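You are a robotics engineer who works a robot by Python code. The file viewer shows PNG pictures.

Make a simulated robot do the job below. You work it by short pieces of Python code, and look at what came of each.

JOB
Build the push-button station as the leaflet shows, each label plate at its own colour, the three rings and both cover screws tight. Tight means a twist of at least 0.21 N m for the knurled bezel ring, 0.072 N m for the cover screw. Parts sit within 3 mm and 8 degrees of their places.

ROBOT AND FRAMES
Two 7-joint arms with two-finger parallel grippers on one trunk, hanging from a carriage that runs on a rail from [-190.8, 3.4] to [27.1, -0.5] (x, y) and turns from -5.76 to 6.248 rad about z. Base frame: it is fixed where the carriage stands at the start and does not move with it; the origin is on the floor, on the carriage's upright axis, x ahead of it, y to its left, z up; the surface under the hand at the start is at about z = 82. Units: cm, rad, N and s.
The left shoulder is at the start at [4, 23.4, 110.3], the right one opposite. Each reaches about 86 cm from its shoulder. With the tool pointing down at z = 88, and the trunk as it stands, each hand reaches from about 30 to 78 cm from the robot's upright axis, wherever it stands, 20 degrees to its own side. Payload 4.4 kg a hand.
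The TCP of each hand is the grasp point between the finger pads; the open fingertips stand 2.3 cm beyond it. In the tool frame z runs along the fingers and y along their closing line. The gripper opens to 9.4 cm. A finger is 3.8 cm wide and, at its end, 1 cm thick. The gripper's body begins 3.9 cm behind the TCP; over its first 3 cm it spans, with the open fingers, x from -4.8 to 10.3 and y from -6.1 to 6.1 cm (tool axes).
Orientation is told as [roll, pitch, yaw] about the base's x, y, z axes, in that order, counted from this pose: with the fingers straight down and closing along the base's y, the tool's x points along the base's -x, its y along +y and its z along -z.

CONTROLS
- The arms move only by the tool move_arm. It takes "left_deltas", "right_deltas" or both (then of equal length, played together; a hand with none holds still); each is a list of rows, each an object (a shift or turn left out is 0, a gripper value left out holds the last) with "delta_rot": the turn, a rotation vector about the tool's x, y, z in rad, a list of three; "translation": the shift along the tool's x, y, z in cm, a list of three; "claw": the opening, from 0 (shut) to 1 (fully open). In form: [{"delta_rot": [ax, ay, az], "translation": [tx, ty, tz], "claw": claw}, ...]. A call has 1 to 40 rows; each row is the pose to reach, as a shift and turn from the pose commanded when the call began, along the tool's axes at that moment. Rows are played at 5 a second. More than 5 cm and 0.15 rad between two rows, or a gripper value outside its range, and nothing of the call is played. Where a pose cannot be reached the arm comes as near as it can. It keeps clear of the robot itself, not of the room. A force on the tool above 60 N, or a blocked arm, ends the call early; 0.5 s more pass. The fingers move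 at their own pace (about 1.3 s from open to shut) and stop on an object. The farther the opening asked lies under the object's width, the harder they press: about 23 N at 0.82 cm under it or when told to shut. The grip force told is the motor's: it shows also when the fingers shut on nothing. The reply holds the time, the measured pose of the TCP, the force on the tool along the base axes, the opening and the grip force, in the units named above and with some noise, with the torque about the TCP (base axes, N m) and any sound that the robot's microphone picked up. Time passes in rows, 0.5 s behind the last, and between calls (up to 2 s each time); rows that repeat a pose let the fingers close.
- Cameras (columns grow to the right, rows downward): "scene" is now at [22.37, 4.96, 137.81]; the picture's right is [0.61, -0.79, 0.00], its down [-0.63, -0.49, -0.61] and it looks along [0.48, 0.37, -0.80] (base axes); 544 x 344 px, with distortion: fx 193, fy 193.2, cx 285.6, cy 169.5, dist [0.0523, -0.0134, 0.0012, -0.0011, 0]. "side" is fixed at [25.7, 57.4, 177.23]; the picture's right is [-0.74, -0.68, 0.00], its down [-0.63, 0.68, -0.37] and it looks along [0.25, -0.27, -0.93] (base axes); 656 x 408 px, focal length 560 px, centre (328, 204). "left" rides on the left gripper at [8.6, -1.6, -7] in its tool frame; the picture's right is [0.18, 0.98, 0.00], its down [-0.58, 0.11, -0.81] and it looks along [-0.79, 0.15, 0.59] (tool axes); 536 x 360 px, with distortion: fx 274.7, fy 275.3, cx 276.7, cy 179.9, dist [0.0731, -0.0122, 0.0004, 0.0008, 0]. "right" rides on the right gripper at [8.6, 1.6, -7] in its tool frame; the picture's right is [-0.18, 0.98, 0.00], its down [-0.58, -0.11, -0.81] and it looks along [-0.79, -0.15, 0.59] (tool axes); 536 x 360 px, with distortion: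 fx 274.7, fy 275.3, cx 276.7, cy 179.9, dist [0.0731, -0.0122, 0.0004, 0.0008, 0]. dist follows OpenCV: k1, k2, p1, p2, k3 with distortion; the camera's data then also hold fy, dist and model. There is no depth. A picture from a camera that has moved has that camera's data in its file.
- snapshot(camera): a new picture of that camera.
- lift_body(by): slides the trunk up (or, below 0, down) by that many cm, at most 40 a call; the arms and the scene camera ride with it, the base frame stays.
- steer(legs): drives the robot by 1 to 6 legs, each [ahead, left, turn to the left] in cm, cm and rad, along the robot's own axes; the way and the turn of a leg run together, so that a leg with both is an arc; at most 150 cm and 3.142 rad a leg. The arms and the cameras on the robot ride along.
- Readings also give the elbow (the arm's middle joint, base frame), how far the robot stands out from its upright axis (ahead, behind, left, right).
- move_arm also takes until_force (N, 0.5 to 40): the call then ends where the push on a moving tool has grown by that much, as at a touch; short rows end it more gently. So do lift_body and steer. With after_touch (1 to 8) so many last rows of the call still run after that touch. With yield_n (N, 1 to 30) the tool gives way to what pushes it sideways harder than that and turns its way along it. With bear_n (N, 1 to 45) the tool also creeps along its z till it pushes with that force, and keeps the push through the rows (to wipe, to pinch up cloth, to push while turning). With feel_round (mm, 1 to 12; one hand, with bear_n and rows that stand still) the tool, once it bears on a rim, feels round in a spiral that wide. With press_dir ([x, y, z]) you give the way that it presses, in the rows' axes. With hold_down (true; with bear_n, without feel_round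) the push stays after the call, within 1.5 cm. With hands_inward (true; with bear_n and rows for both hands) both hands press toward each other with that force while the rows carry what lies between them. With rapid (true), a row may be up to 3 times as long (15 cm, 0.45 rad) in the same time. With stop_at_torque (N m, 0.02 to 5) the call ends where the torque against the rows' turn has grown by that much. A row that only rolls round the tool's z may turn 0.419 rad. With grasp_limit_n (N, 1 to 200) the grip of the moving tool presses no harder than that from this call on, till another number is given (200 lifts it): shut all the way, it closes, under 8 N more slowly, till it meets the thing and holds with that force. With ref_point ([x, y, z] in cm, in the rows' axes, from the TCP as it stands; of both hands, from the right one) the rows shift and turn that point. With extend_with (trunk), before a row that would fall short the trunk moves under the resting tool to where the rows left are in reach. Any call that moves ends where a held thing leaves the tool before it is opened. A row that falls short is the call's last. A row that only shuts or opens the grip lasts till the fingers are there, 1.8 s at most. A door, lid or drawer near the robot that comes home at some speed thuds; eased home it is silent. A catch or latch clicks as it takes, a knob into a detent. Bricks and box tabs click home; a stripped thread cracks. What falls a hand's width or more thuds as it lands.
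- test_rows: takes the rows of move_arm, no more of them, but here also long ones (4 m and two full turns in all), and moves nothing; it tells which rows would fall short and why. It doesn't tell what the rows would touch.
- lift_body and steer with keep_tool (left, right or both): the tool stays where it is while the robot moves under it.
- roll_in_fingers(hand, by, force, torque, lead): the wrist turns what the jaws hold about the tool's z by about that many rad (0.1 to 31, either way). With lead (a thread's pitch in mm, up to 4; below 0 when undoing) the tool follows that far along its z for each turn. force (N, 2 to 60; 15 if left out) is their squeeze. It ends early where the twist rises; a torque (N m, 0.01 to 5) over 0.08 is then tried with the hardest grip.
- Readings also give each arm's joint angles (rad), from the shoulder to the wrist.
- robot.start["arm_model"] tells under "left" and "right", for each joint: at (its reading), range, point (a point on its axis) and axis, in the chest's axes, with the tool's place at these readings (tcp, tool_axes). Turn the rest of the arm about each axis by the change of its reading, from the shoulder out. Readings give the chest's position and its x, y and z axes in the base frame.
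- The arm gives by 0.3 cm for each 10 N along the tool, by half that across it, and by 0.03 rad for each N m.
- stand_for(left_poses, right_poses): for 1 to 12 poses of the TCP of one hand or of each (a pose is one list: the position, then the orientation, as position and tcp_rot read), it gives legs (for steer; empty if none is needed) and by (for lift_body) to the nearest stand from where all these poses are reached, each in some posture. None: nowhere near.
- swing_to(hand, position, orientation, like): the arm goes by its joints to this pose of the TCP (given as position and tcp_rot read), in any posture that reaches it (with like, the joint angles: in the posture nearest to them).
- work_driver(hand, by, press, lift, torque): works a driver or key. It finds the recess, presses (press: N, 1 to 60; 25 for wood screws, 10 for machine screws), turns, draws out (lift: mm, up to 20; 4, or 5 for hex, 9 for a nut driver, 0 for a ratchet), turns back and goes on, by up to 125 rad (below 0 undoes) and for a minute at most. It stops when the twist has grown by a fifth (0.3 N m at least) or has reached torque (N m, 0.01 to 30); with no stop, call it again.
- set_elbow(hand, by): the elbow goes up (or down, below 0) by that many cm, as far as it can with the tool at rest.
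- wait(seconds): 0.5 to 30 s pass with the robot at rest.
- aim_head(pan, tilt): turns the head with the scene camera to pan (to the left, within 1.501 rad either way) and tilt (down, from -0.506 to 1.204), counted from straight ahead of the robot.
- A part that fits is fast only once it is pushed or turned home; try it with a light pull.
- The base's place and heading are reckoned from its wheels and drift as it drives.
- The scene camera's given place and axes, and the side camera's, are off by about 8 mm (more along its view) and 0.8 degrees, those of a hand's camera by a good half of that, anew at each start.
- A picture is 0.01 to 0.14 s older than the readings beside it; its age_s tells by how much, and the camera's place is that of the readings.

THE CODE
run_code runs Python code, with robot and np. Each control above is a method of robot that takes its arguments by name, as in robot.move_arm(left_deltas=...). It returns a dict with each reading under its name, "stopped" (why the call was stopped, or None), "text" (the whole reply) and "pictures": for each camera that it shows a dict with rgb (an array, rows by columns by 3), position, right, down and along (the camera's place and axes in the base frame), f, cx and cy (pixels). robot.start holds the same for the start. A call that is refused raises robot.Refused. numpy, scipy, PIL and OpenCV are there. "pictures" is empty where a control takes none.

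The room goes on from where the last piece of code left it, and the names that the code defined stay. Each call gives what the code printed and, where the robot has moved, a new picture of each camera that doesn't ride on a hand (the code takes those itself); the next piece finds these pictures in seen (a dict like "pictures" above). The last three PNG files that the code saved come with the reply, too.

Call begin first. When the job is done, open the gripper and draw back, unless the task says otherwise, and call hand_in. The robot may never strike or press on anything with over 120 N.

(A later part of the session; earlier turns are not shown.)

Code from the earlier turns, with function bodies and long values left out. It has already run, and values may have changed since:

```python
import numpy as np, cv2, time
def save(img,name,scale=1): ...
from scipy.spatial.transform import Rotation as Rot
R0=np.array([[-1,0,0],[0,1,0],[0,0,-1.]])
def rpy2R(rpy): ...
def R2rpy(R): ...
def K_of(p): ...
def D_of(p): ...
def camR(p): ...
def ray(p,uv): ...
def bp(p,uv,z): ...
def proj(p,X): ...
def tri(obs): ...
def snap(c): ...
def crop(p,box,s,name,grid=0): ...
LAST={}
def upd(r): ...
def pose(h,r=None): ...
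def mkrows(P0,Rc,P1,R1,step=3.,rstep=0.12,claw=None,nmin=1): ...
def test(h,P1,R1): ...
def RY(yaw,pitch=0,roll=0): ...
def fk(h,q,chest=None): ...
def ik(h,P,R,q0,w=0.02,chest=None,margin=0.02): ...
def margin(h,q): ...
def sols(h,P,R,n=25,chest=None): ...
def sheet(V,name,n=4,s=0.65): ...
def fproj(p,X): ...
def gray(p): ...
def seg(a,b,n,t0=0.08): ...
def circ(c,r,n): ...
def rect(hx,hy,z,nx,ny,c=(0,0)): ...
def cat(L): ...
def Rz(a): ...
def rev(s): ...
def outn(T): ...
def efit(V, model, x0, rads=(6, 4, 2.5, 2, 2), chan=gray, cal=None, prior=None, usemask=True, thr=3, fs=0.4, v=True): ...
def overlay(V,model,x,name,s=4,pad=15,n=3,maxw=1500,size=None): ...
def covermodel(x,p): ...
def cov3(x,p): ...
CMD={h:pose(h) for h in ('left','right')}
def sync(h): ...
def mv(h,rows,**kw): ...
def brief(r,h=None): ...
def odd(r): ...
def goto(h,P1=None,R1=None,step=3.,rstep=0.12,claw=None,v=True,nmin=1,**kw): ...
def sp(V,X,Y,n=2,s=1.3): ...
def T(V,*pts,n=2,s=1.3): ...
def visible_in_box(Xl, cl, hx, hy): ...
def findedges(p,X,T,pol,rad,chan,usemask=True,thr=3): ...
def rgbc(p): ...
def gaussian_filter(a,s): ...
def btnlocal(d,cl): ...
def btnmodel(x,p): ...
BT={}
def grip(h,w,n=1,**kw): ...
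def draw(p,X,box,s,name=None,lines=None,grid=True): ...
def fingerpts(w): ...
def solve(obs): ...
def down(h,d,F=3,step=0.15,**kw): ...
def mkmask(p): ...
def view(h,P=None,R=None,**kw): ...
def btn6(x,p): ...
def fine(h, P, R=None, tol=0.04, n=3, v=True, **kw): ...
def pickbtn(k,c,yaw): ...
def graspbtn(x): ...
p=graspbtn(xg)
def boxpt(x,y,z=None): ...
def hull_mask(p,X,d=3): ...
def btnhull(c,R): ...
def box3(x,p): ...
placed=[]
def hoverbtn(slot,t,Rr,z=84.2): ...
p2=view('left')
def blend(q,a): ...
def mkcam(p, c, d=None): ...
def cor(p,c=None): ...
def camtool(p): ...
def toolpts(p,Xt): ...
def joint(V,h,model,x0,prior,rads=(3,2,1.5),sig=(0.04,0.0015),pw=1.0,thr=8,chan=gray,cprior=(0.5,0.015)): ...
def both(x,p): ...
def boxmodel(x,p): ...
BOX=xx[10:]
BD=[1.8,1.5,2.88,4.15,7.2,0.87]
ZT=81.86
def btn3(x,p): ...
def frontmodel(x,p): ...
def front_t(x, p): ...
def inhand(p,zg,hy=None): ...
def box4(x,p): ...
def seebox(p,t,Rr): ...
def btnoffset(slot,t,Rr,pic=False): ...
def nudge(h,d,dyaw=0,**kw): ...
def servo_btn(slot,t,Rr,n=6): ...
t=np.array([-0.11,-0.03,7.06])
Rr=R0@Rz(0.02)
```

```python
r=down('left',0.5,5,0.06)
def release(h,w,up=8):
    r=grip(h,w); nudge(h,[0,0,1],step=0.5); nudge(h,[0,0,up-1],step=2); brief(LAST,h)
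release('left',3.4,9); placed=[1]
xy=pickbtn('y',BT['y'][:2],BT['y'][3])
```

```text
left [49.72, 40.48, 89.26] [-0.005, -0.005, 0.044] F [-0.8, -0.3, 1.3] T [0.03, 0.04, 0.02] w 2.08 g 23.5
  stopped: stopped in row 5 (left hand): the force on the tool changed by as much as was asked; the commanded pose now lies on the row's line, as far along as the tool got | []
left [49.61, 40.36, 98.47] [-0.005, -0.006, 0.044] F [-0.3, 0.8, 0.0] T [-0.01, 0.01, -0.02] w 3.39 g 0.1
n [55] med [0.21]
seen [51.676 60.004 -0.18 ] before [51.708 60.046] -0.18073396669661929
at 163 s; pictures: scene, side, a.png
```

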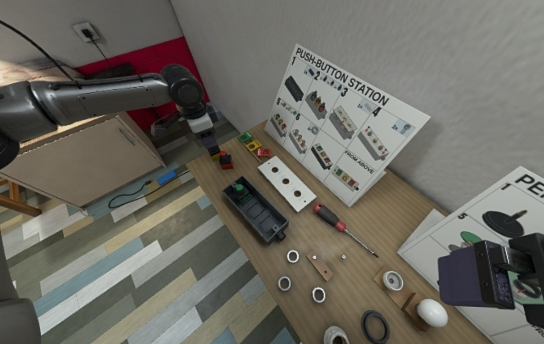

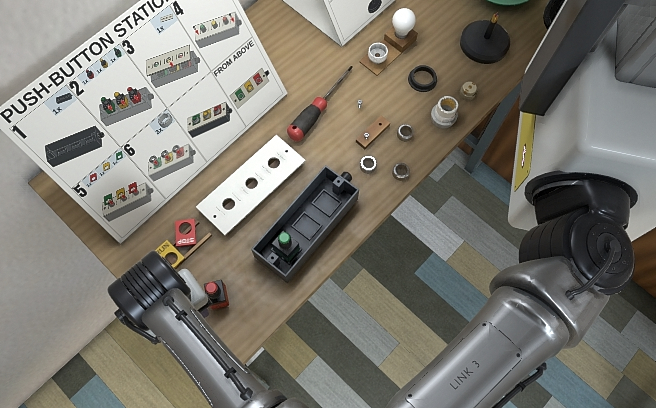

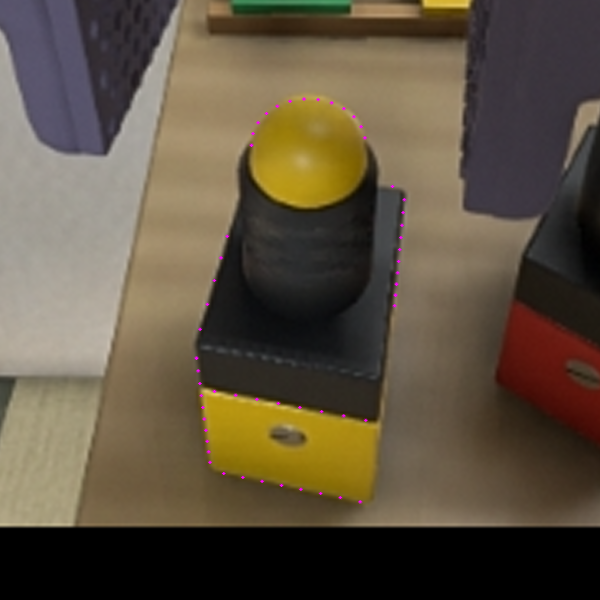

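```python
def graspbtn(x):
    R=RY(x[2]); P=np.array([x[0],x[1],88.9])
    goto('left',P,R,step=1,until_force=6,v=False); fine('left',P,R,n=2,v=False)
    r=grip('left',0); brief(r,'left'); zg=cor(view('left'))['tb'][0][2]
    goto('left',P+[0,0,1],step=0.5,v=False); goto('left',P+[0,0,9.5],step=2,v=False)
    return view('left'),zg
def hoverbtn(slot,t,Rr,z=84.0):
    Rt=RY(R2rpy(Rz(BOX[3])@Rr.T)[2])
    c=boxpt(0,slot*5.6,z); P=c-Rt@t
    goto('left',[P[0],P[1],98.4],Rt,v=False); r=goto('left',P,Rt,step=1,until_force=4)
    return not r['stopped']
p,zg=graspbtn(xy); t,Rr=inhand(p,zg)
if hoverbtn(0,t,Rr) and servo_btn(0,t,Rr):
    r=down('left',1.6,4,0.08)
btnoffset(0,t,Rr,True)
```

```text
left [51.76, 60.09, 89.05] [0.001, -0.001, -0.177] F [0.3, -1.1, -0.4] T [0.01, 0.02, 0.01] w 2.11 g 22.5
n [36] med [0.21]
in hand x,y,yaw,h1,hy [-0.381  0.088  0.015  2.837  1.553] z 7.1281275973518206
left [49.72, 34.74, 91.2] [0.003, 0.004, 0.049] F [-0.2, 0.3, -0.6] T [0.04, 0.01, -0.02] w 2.06 g 23.1
  stopped: stopped in row 8 (left hand): the force on the tool changed by as much as was asked; the commanded pose now lies on the row's line, as far along as the tool got | []
box [50.091 34.872  0.067 86.544] offset [ 0.074 -0.058] dyaw 0.004 over rim 0.95
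at 176 s; pictures: scene, side, a.png
```

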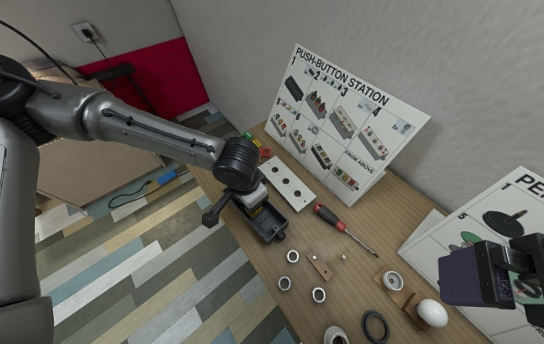

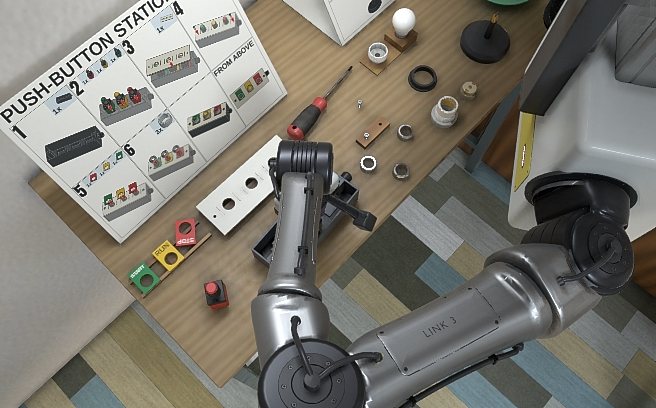

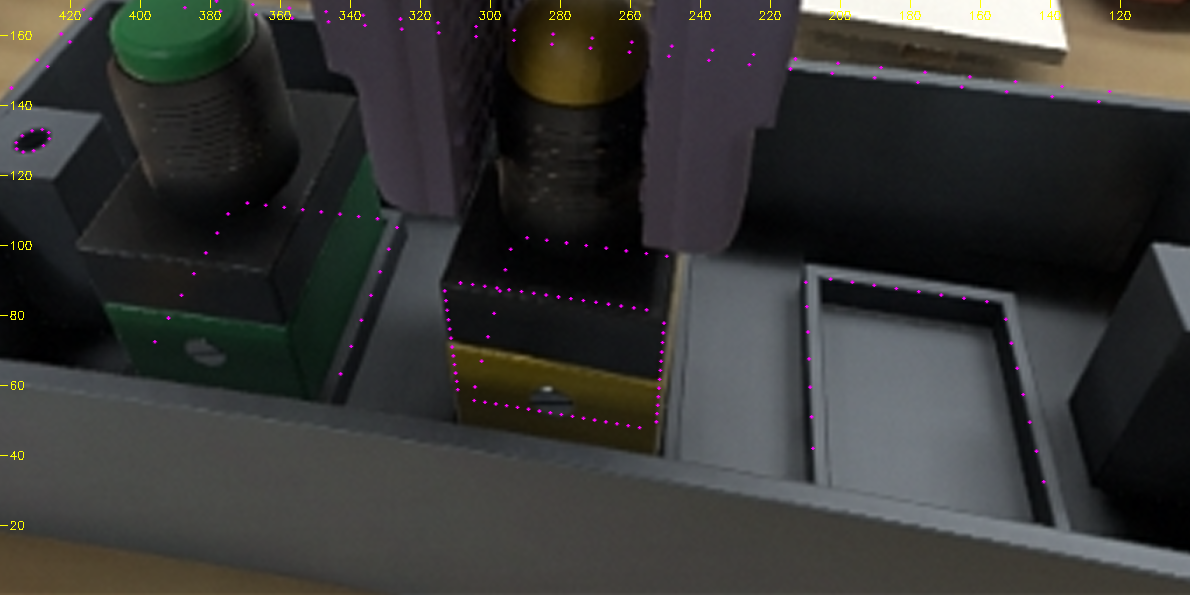

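```python
p2=view('left'); brief(LAST,'left')
save(np.hstack([draw(q,None,(200,10,360,250),4) for q in (p,p2)]),'a.png')
```

```text
left [49.73, 34.75, 91.21] [0.003, 0.004, 0.049] F [-0.7, -0.9, -0.8] T [0.0, 0.02, 0.0] w 2.06 g 23.6
at 177 s; pictures: scene, side, a.png
```

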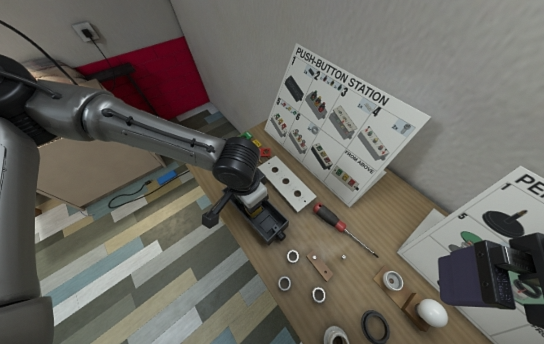

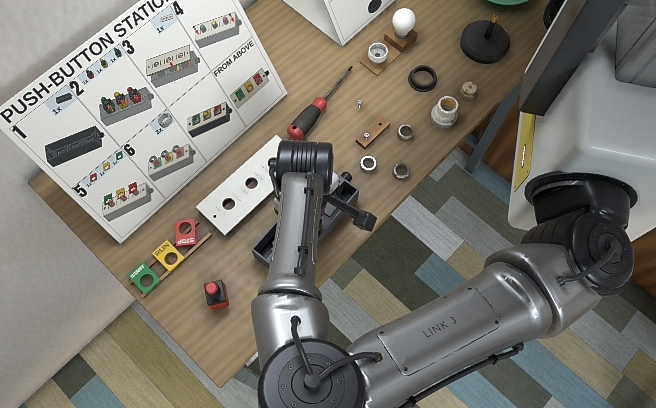

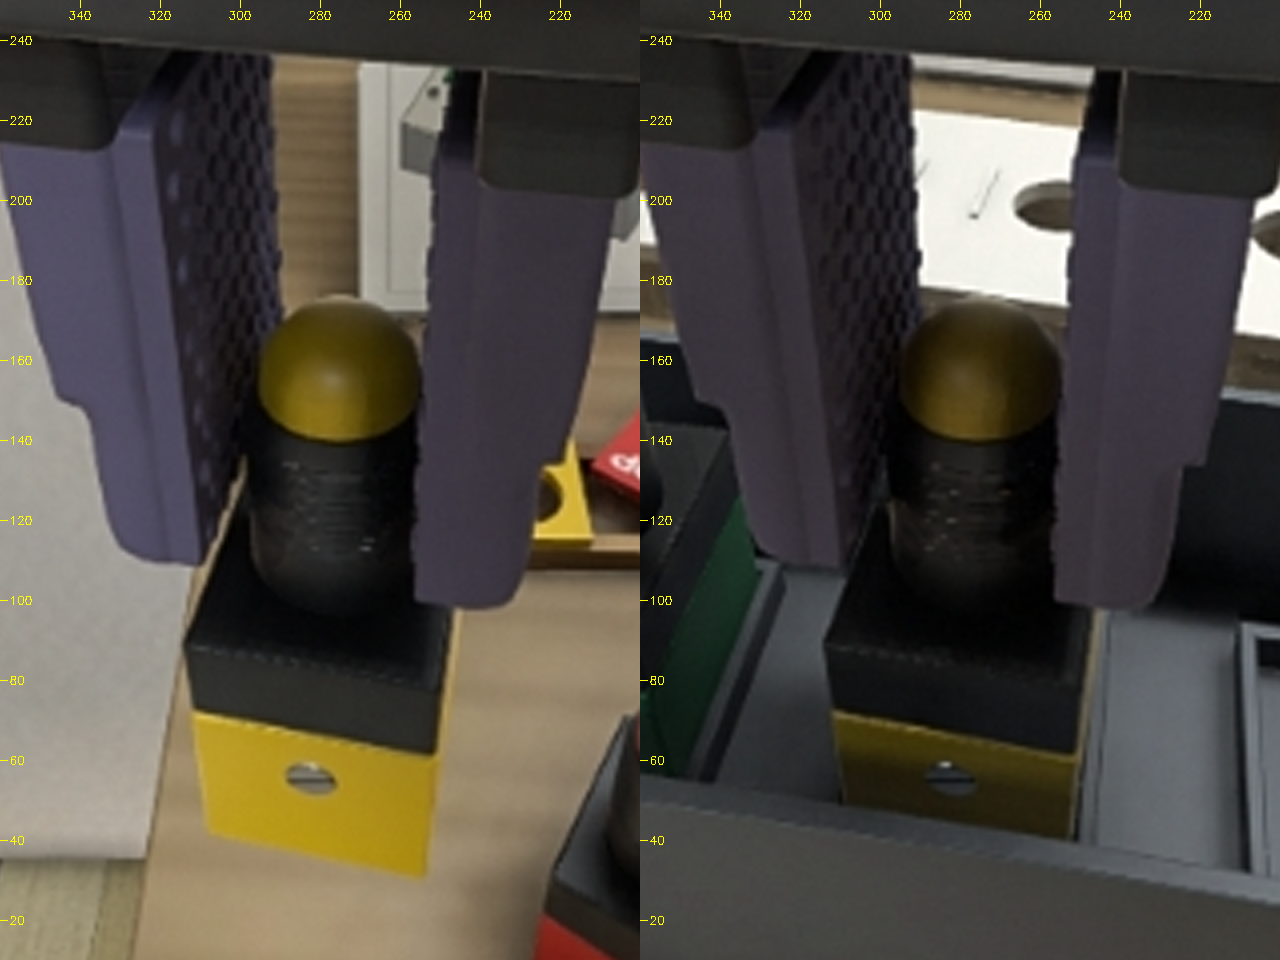

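```python
def inhand(p,z0,pic=None):
    best=None
    for dz in (0,0.5,1.0):
        f=lambda y,q: front_t(np.r_[y[0],y[1],y[2],2.87,1.487,y[3]],q)
        x=efit([camtool(p)],f,[-0.1,-0.05,0,z0+dz],rads=(5,3,2,1.5),chan=rgbc,thr=8,v=False)
        e,n,ok=efit.obs[0]; sc=((np.abs(((fproj(camtool(p),f(x,p)[0])-e)*n).sum(1))<0.5)&ok).sum()
        if best is None or sc>best[0]: best=(sc,x)
    sc,x=best; print('in hand x,y,yaw,z',x,'score',sc)
    if pic: overlay([camtool(p)],f,x,pic,n=1,maxw=500)
    return np.array([x[0],x[1],x[3]]),R0@Rz(x[2])
t,Rr=inhand(p,7.13,'b.png')
print('z from touch',cor(p2)['tb'][0][2]-(BOX[2]+BOX[9]))
nudge('left',[0,0,0.6],step=0.3)
btnoffset(0,t,Rr,True)
```

```text
in hand x,y,yaw,z [-0.092 -0.024 -0.02   8.154] score 51
z from touch 8.095128661758764
box [50.096 34.808  0.068 86.535] offset [ 0.306 -0.001] dyaw 0.039 over rim 0.5
at 178 s; pictures: scene, side, b.png, a.png
```

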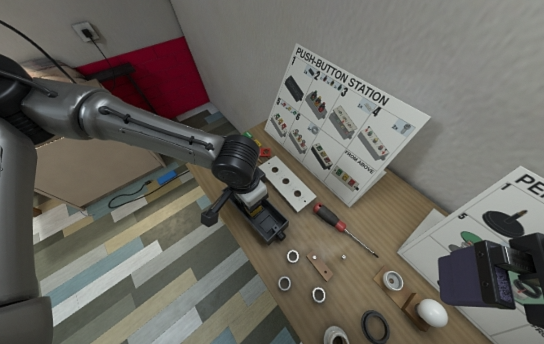

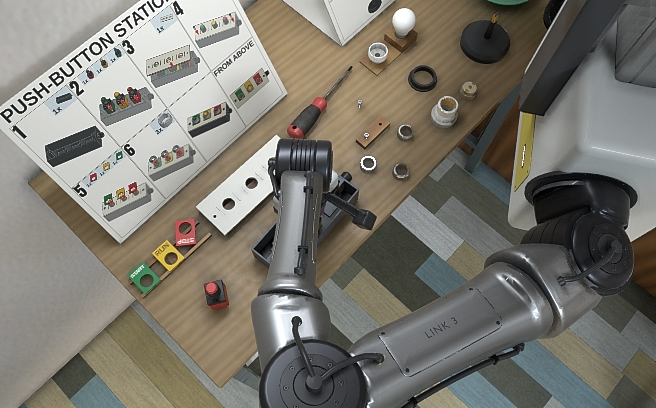

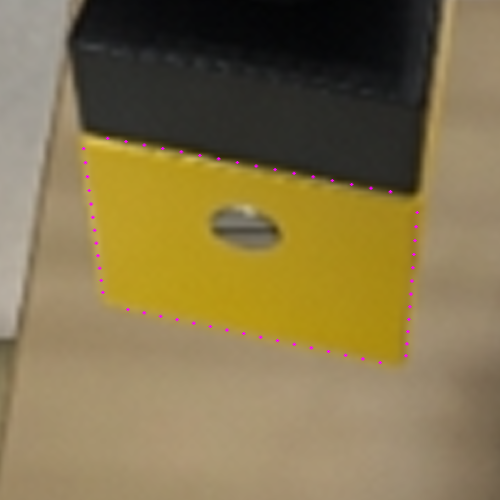

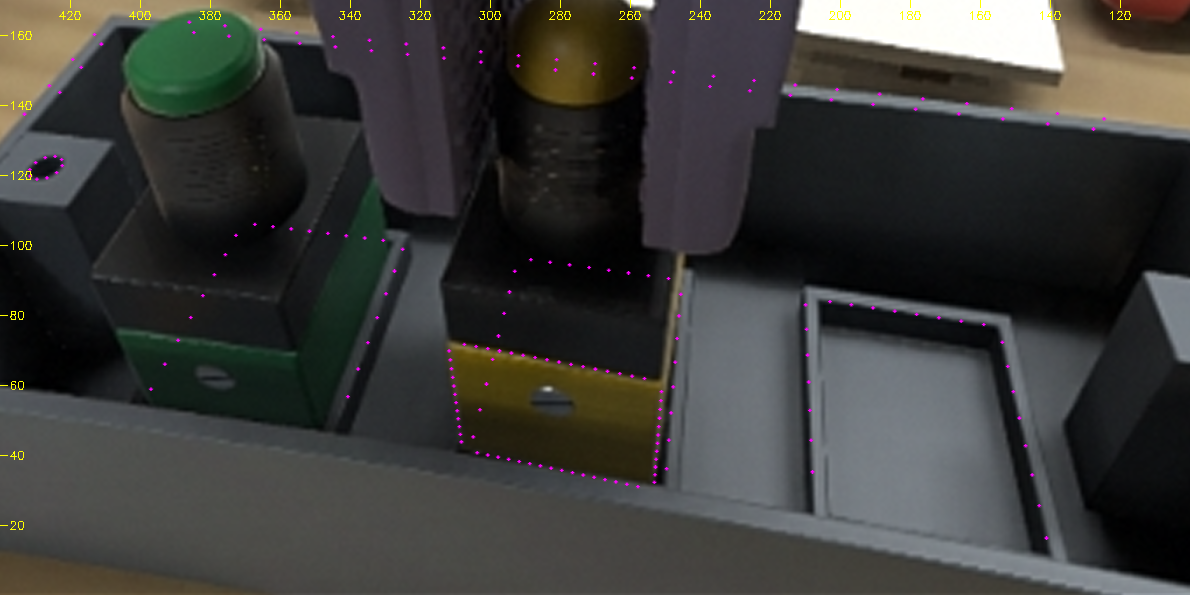

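```python
t[2]=8.12; t[0]=-0.075
if servo_btn(0,t,Rr):
    r=down('left',1.6,4,0.08)
e,dy,hz=btnoffset(0,t,Rr,True)
```

```text
box [50.097 34.811  0.068 86.532] offset [0.325 0.003] dyaw 0.039 over rim 0.52
box [50.029 34.878  0.067 86.53 ] offset [-0.029  0.111] dyaw 0.002 over rim 0.23
box [50.077 34.756  0.067 86.381] offset [0.059 0.039] dyaw -0.006 over rim 0.33
box [50.079 34.749  0.068 86.484] offset [-0.007 -0.029] dyaw 0.003 over rim 0.2
left [50.13, 34.84, 90.9] [0.002, 0.004, 0.086] F [0.0, -0.1, 0.4] T [-0.03, -0.06, -0.01] w 2.06 g 22.6
  stopped: stopped in row 9 (left hand): the force on the tool changed by as much as was asked; the commanded pose now lies on the row's line, as far along as the tool got | []
box [50.164 34.746  0.069 86.529] offset [-0.01  -0.083] dyaw 0.003 over rim -0.25
at 185 s; pictures: scene, side, a.png
```

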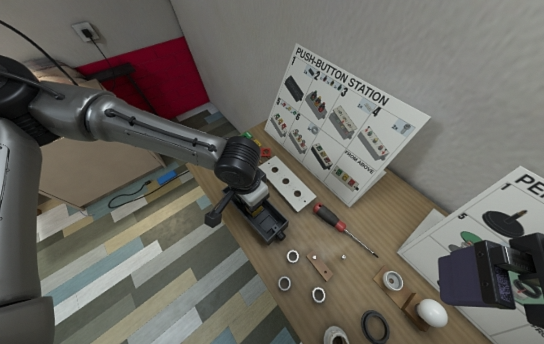

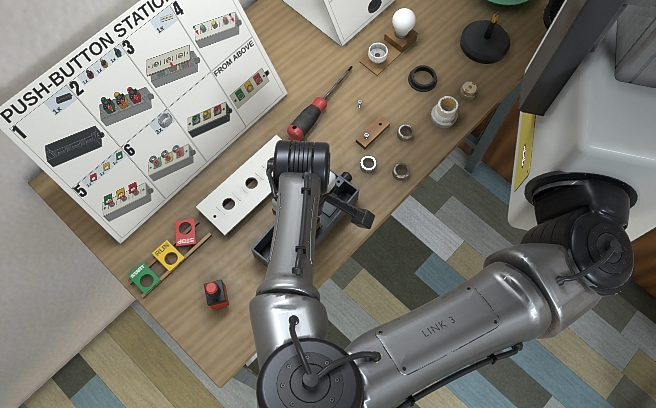

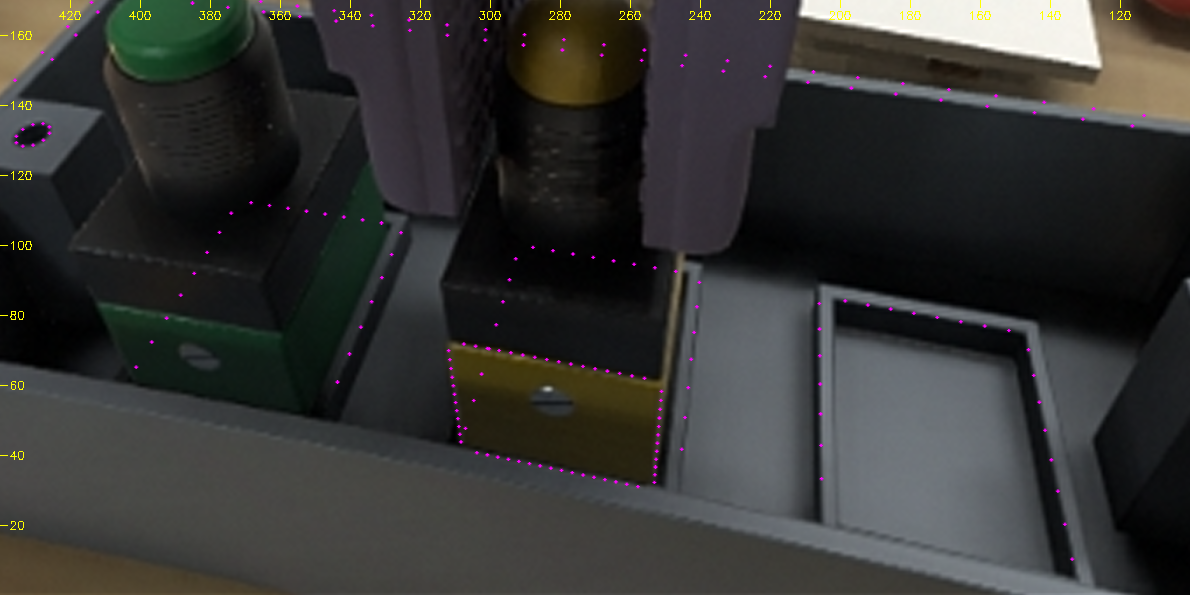

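```python
nudge('left',[0,-0.08,0],step=0.3); btnoffset(0,t,Rr)
r=down('left',1.2,4,0.08)
e,dy,hz=btnoffset(0,t,Rr)
```

```text
box [50.082 34.816  0.067 86.598] offset [ 0.015 -0.005] dyaw 0.001 over rim -0.22
left [50.1, 34.83, 90.51] [0.003, 0.001, 0.086] F [-0.7, -0.3, 1.2] T [-0.01, -0.02, 0.01] w 2.06 g 22.7
  stopped: stopped in row 11 (left hand): the force on the tool changed by as much as was asked; the commanded pose now lies on the row's line, as far along as the tool got | []
box [49.988 34.807  0.062 86.627] offset [-0.105 -0.006] dyaw -0.004 over rim -0.83
at 189 s; pictures: scene, side
```

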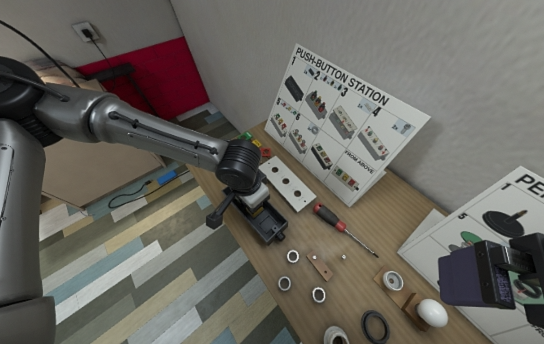

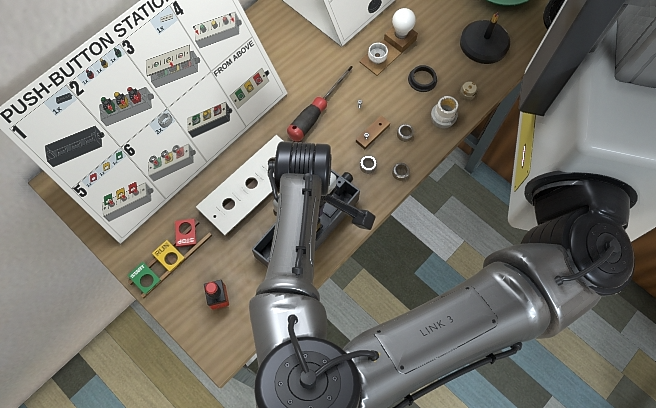

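```python
release('left',3.4,8); placed=[1,0]
xr=pickbtn('r',BT['r'][:2],BT['r'][3])
p,zg=graspbtn(xr); t,Rr=inhand(p,zg-ZT,'b.png'); print('expected z',zg-ZT)
ok=hoverbtn(-1,t,Rr)
btnoffset(-1,t,Rr,True)
```

```text
left [49.95, 34.72, 98.41] [0.002, 0.002, 0.085] F [0.3, 0.0, 0.3] T [-0.03, 0.0, 0.0] w 3.47 g 0.0
n [53] med [0.13]
seen [52.481 54.062 -0.563] before [52.54  54.133] -0.5820978356856442
left [52.45, 53.88, 88.68] [-0.001, 0.004, -0.571] F [-0.9, 0.0, 0.3] T [0.0, 0.0, 0.0] w 2.11 g 22.7
in hand x,y,yaw,z [ 0.03  -0.018  0.013  6.968] score 38
expected z 6.874120364577962
left [50.48, 29.3, 90.9] [0.002, -0.003, 0.057] F [-0.8, -1.0, -0.8] T [0.0, -0.01, -0.04] w 2.11 g 22.8
box [49.982 34.771  0.059 86.395] offset [-0.07  -0.121] dyaw -0.011 over rim 0.96
at 209 s; pictures: scene, side, b.png, a.png
```

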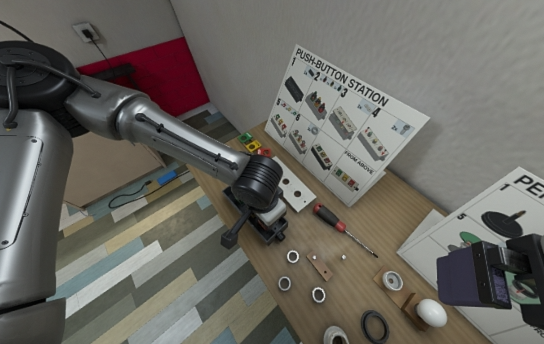

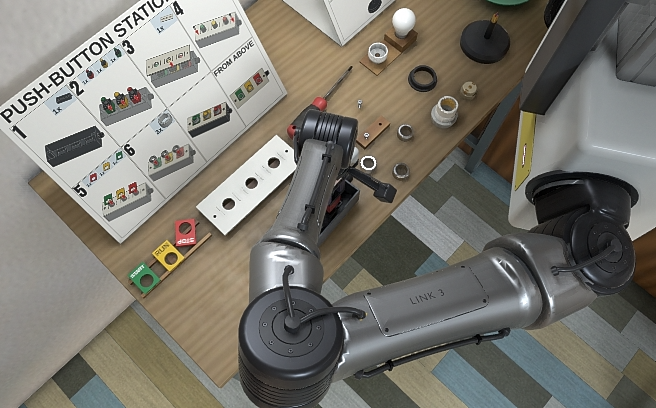

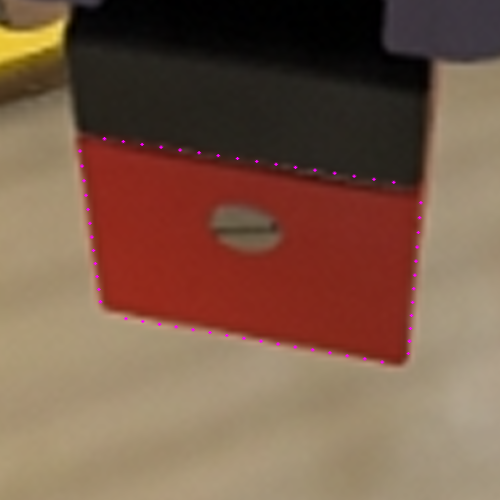

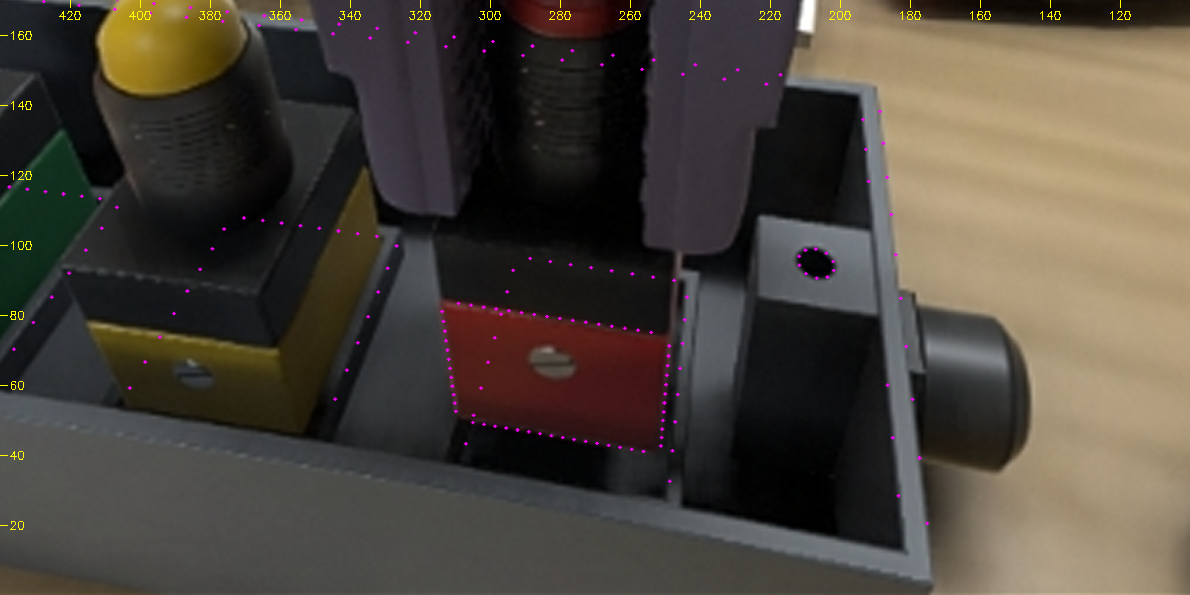

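```python
t[2]=6.92; t[0]=0.055
for attempt in range(3):
    if attempt==0:
        servo_btn(-1,t,Rr)
    else:
        nudge('left',[e[0],e[1],0.05],dy,step=0.3)
    r=down('left',1.6,4,0.08)
    e,dy,hz=btnoffset(-1,t,Rr)
    if hz<-0.62: break
```

```text
box [49.995 34.765  0.06  86.382] offset [-0.037 -0.126] dyaw -0.011 over rim 1.04
box [49.959 34.712  0.061 86.556] offset [-0.108 -0.082] dyaw 0.0 over rim 0.28
box [49.91  34.796  0.06  86.531] offset [-0.124  0.07 ] dyaw -0.0 over rim 0.26
box [49.92  34.776  0.061 86.508] offset [-0.024 -0.008] dyaw -0.001 over rim 0.27
left [50.28, 29.14, 89.65] [0.003, 0.0, 0.047] F [1.3, -0.5, -0.8] T [0.04, 0.03, 0.0] w 2.08 g 22.9
  stopped: stopped in row 10 (left hand): the force on the tool changed by as much as was asked; the commanded pose now lies on the row's line, as far along as the tool got | []
box [51.943 34.523  0.033 84.56 ] offset [ 1.79  -0.179] dyaw -0.029 over rim 1.71
left [51.93, 28.99, 89.74] [0.0, -0.006, 0.016] F [-0.7, -0.4, 1.0] T [-0.02, -0.01, 0.03] w 2.08 g 23.0
  stopped: stopped in row 3 (left hand): the force on the tool changed by as much as was asked; the commanded pose now lies on the row's line, as far along as the tool got | []
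box [45.525 35.65   0.092 90.855] offset [-5.934  1.076] dyaw 0.062 over rim -4.6
at 219 s; pictures: scene, side
```

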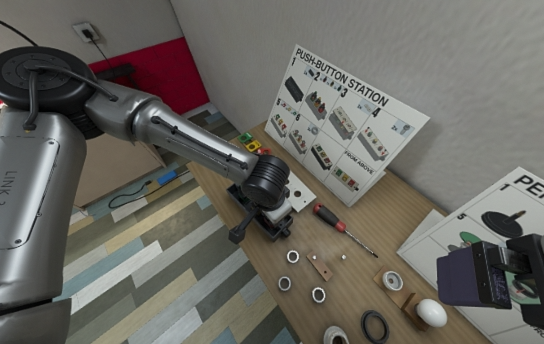

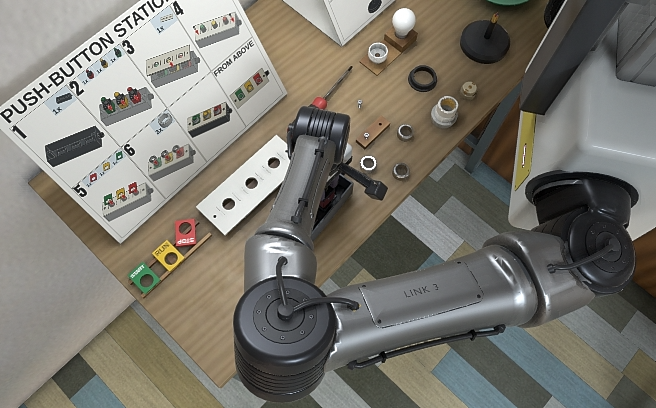

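```python
p2=view('left'); brief(LAST,'left')
X,_,_,vis=boxmodel(BOX,cor(p2))
draw(p2,X[vis],(60,0,536,240),2.9,'a.png')
crop(seen['side'],(180,110,400,300),4,'b.png');
```

```text
left [51.93, 28.99, 89.74] [0.0, -0.006, 0.016] F [-0.6, 0.1, 0.2] T [0.0, 0.04, 0.01] w 2.08 g 22.9
at 219 s; pictures: scene, side, a.png, b.png
```

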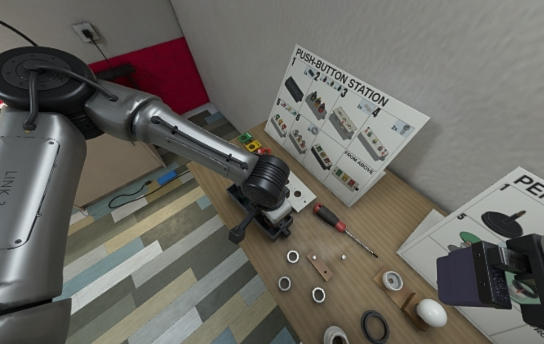

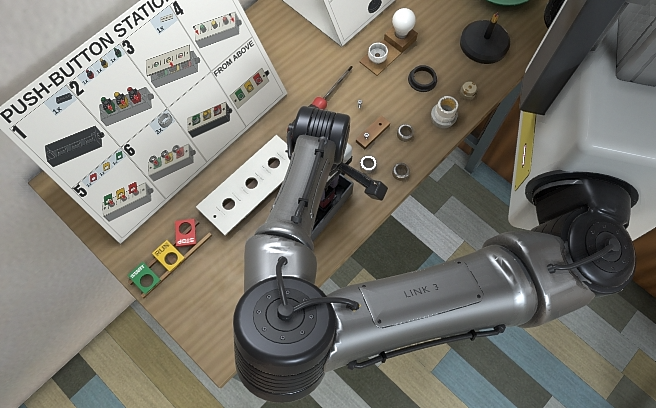

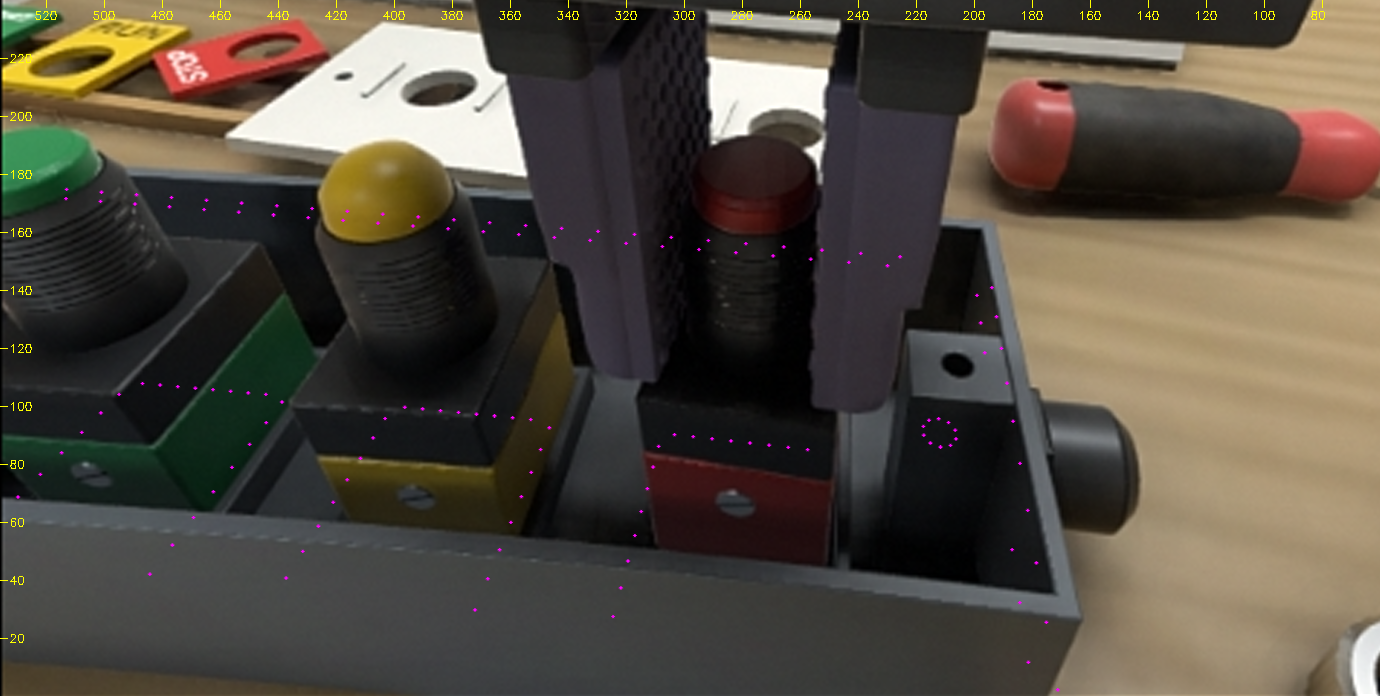

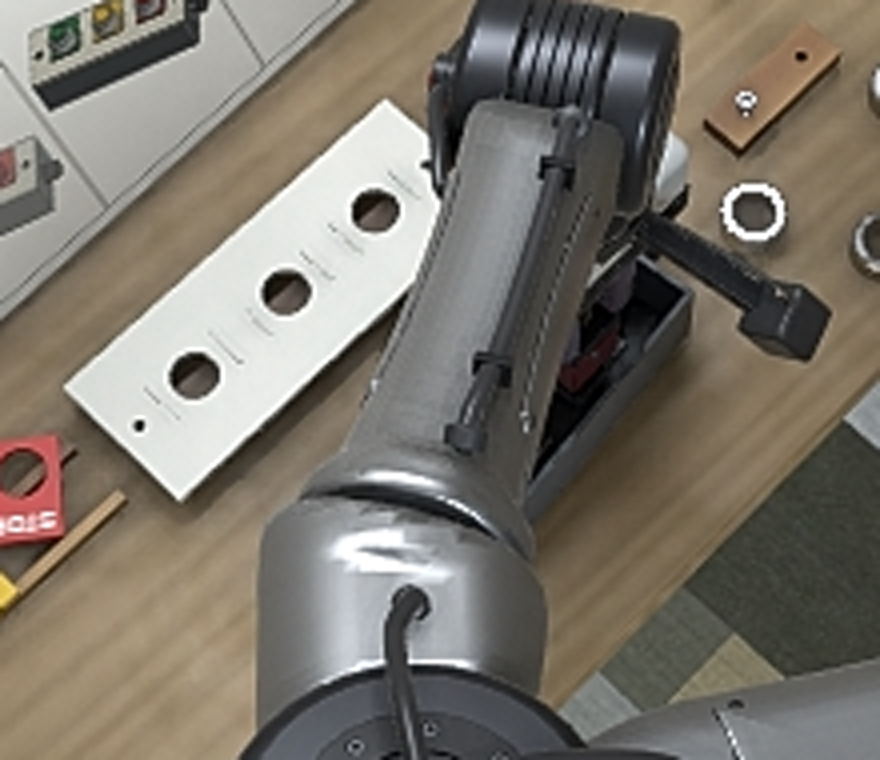

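```python
pc=cor(p2); hh=bp(pc,(205.5,114.5),BOX[2]); cc=bp(pc,(163,27),BOX[2]); c3=bp(pc,(535,68),BOX[2]); print(hh,cc,c3)
yaw=np.arctan2(*(c3-cc)[[1,0]])-np.pi/2; c=hh[:2]+(Rz(yaw)@[0,8.9,0])[:2]; print(yaw,c)
def boxmodel(x,p):
    cx,cy,z,yaw,hx,hy,wt,sp_,rs,pz,phx,phy,pw,pit=x
    R=Rz(yaw); c=np.array([cx,cy,z]); cl=R.T@(p['position']-c)
    Xo,To=rect(hx,hy,0,16,40,); vo=((cl-Xo)*outn(To)).sum(1)<0
    Xi,Ti=rev(rect(hx-wt,hy-wt,0,16,40)); vi=(np.abs(Xi[:,0])>1.2); fi=((cl-Xi)*outn(Ti)).sum(1)>0
    Xh,Th=cat([rev(circ([0,k*sp_,0],rs,14)) for k in (-1,1)])
    Xp,Tp=cat([rev(rect(phx,phy,pz,8,8,(0,k*pit))) for k in (-1,0,1)]+[rect(phx+pw,phy+pw,pz,8,8,(0,k*pit)) for k in (-1,0,1)])
    vp=visible_in_box(Xp,cl,hx-wt,hy-wt)&(((cl-Xp)*outn(Tp)).sum(1)>0)
    X=np.vstack([Xo,Xi,Xh,Xp]);Tt=np.vstack([To,Ti,Th,Tp])
    pol=np.r_[np.zeros(len(Xo)),np.ones(len(Xi)+len(Xh)+len(Xp))]
    return X@R.T+c,Tt@R.T,pol,np.r_[vo,vi,np.ones(len(Xh),bool),vp]
def seebox(p,t,Rr):
    P,R=cor(p)['tb']; q=dict(p); m=p['mask']|hull_mask(p,btnhull(P+R@t,R@Rr),2)
    for k in placed: m=m|hull_mask(p,btnhull(boxpt(0,k*5.6,82.3),Rz(BOX[3])),2)
    # the near rim lies in front of the buttons
    for e0 in (np.array([boxpt(a,b) for a in (-3.8,-3.3) for b in (-10,10)]),): m=m&(1-hull_mask(p,e0,2))
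    q['mask']=m|p['mask']
    x=efit([q],box4,[BOX[0],BOX[1],BOX[3],BOX[2]],rads=(3,2,1.5),thr=6,v=False,prior=[2,2,.3,.15])
    e,n,ok=efit.obs[0]; sc=((np.abs(((fproj(cor(p),box4(x,cor(p))[0])-e)*n).sum(1))<0.5)&ok).sum(); print('  inliers',sc,'of',ok.sum())
    return x
BOX[[0,1,3]]=[c[0],c[1],yaw]
e,dy,hz=btnoffset(-1,t,Rr,True)
```

```text
[52.082 25.695 86.531] [48.463 24.315 86.531] [47.401 38.351 86.531]
0.07547565304179504 [51.411 34.57 ]
  inliers 73 of 77
box [51.334 34.561  0.091 86.45 ] offset [-0.132 -0.014] dyaw 0.061 over rim -0.19
at 220 s; pictures: scene, side, a.png
```

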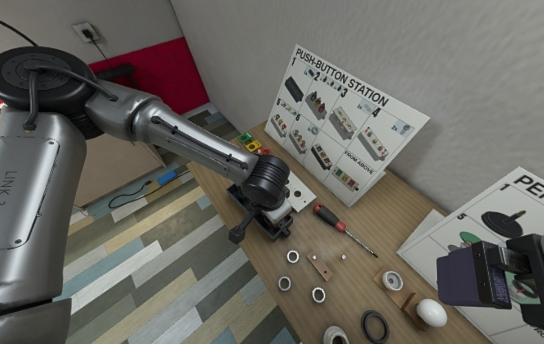

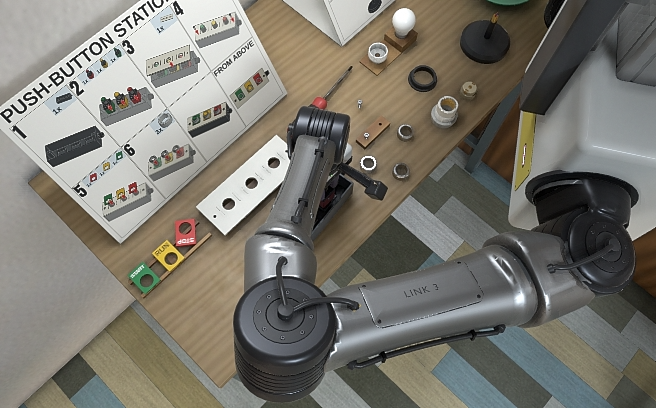

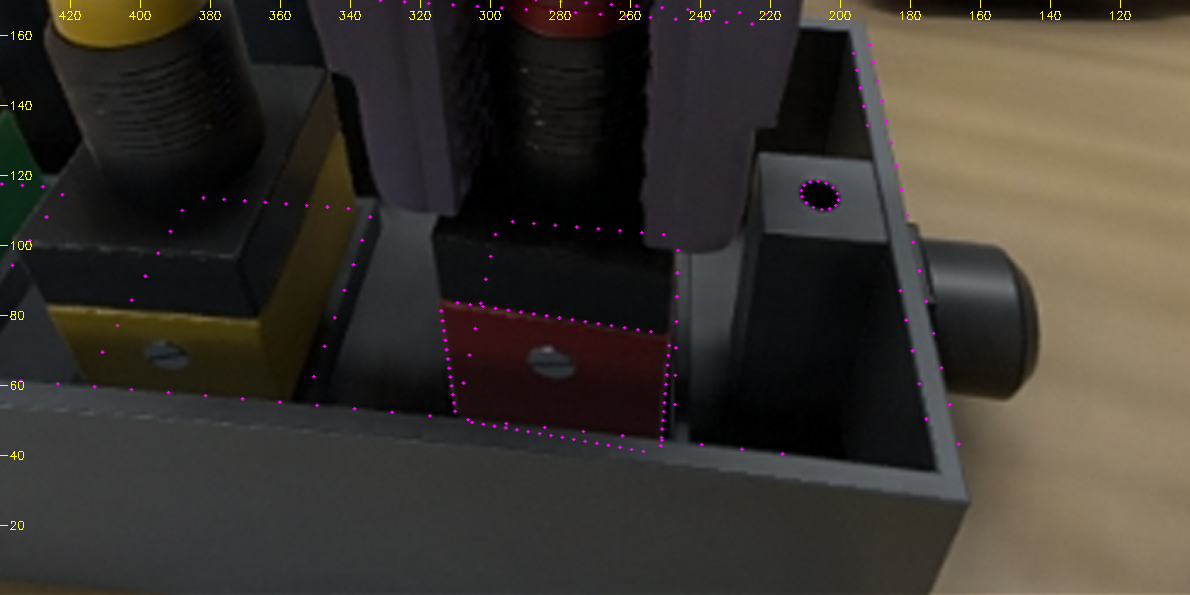

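```python
BOX[[0,1,3]]=[51.334,34.561,0.091]
nudge('left',[-0.08,0,0.12],0.055,step=0.3)
e,dy,hz=btnoffset(-1,t,Rr)
if np.abs(e).max()<0.2 and abs(dy)<0.03:
    if np.abs(e).max()>0.04: nudge('left',[e[0],e[1],0],dy,step=0.3); e,dy,hz=btnoffset(-1,t,Rr)
    r=down('left',1.2,4,0.08)
    e,dy,hz=btnoffset(-1,t,Rr)
```

```text
inliers 74 of 78
box [51.46  34.566  0.09  86.544] offset [-0.026 -0.003] dyaw 0.009 over rim -0.06
left [51.94, 28.97, 89.89] [0.001, -0.004, 0.071] F [-0.5, -0.2, 1.1] T [-0.06, 0.0, 0.06] w 2.08 g 22.8
  stopped: stopped in row 7 (left hand): the force on the tool changed by as much as was asked; the commanded pose now lies on the row's line, as far along as the tool got | []
  inliers 67 of 71
box [51.434 34.534  0.091 86.586] offset [-0.081 -0.025] dyaw 0.008 over rim -0.28
at 223 s; pictures: scene, side
```

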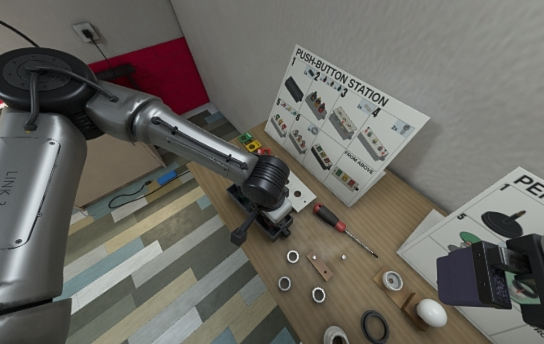

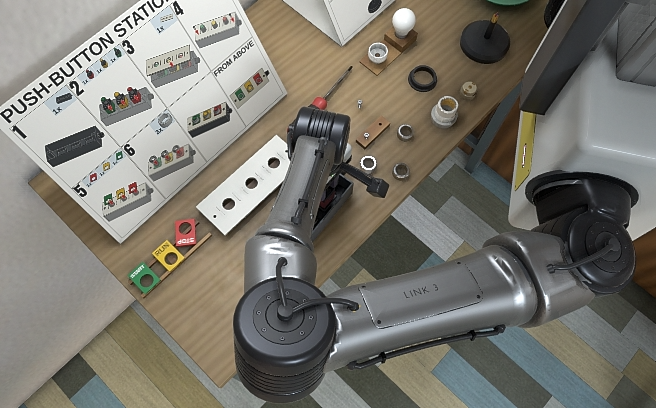

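```python
for d in ([-0.09,-0.02],[-0.06,0.0],[0.0,-0.06]):
    nudge('left',[d[0],d[1],0.04],0,step=0.3)
    r=down('left',1.0,4,0.08)
    e,dy,hz=btnoffset(-1,t,Rr)
    if r['left_position'][2]<89.4: break
```

```text
left [51.99, 29.09, 89.67] [-0.002, -0.004, 0.068] F [0.0, -1.0, -0.9] T [0.03, 0.04, 0.06] w 2.08 g 23.0
  stopped: stopped in row 4 (left hand): the force on the tool changed by as much as was asked; the commanded pose now lies on the row's line, as far along as the tool got | []
  inliers 73 of 77
box [51.397 34.557  0.087 86.534] offset [-0.063 -0.026] dyaw 0.005 over rim -0.28
left [51.89, 28.99, 89.18] [-0.002, -0.004, 0.068] F [-0.3, -0.8, 0.4] T [-0.03, 0.03, 0.02] w 2.08 g 22.9
  stopped: stopped in row 11 (left hand): the force on the tool changed by as much as was asked; the commanded pose now lies on the row's line, as far along as the tool got | []
  inliers 70 of 74
box [51.31  34.553  0.079 86.553] offset [-0.086 -0.022] dyaw -0.002 over rim -0.82
at 229 s; pictures: scene, side
```

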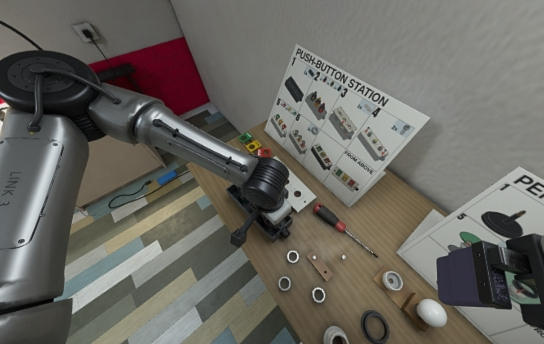

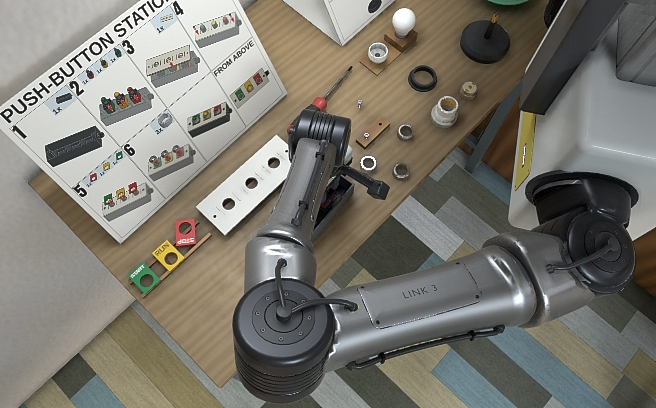

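```python
release('left',3.4,8); placed=[1,0,-1]; BOX[[0,1,3]]=[51.32,34.55,0.08]
grip('left',9.4)
V2=[view('left',P,RY(*a)) for P,a in [([50,35,97],(0.05,0.3,0)),([51,29,98],(1.3,0.25,0)),([52,40,98],(-1.3,0.25,0)),([58,41,95],(-1.6,0.0,0))]]
sheet(V2,'a.png',2,1.3)
def maskbtn(p):
    q=dict(p); m=p['mask']*0
    for k in placed: m=m|hull_mask(p,btnhull(boxpt(0,k*5.6,82.3),Rz(BOX[3])),2)
    q['mask']=m|p['mask']; return q
xb=efit([maskbtn(q) for q in V2],box3,BOX[[0,1,3]],rads=(3,2,1.5),thr=6); print(xb); BOX[[0,1,3]]=xb
def topmodel(x,p):
    R=Rz(x[3]); c=np.array(x[:3]); cl=R.T@(p['position']-c); X,Tt,vis=btnlocal(BD,cl)
    Xw=X@R.T+c; Xl=(Xw-boxpt(0,0))@Rz(BOX[3]); cb=Rz(BOX[3]).T@(p['position']-boxpt(0,0))
    vis&=(Xl[:,2]>-0.2)|visible_in_box(Xl,cb,3.5,9.7); vis&=X[:,2]>1.5
    return Xw,Tt@R.T,0,vis
for k in (1,0,-1):
    x=efit(V2,topmodel,[*boxpt(0,k*5.6,82.25),BOX[3]],rads=(3,2,1.5),chan=rgbc,thr=8,v=False); print(k,Rz(-BOX[3])@(x[:3]-boxpt(0,k*5.6,0)),x[3]-BOX[3])
```

```text
left [52.0, 28.94, 97.08] [0.001, -0.003, 0.065] F [0.7, 0.4, -0.5] T [-0.03, -0.02, 0.01] w 3.39 g 0.0
n [126, 147, 159, 84] med [0.84, 0.65, 0.11, 0.38]
[51.316 34.549  0.079]
1 [-0.039 -0.01  82.368] 0.012841327435200556
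0 [ 0.007 -0.042 82.342] -0.0025687569328381593
-1 [-0.027 -0.044 82.352] 0.009943603820959199
at 245 s; pictures: scene, side, a.png
```

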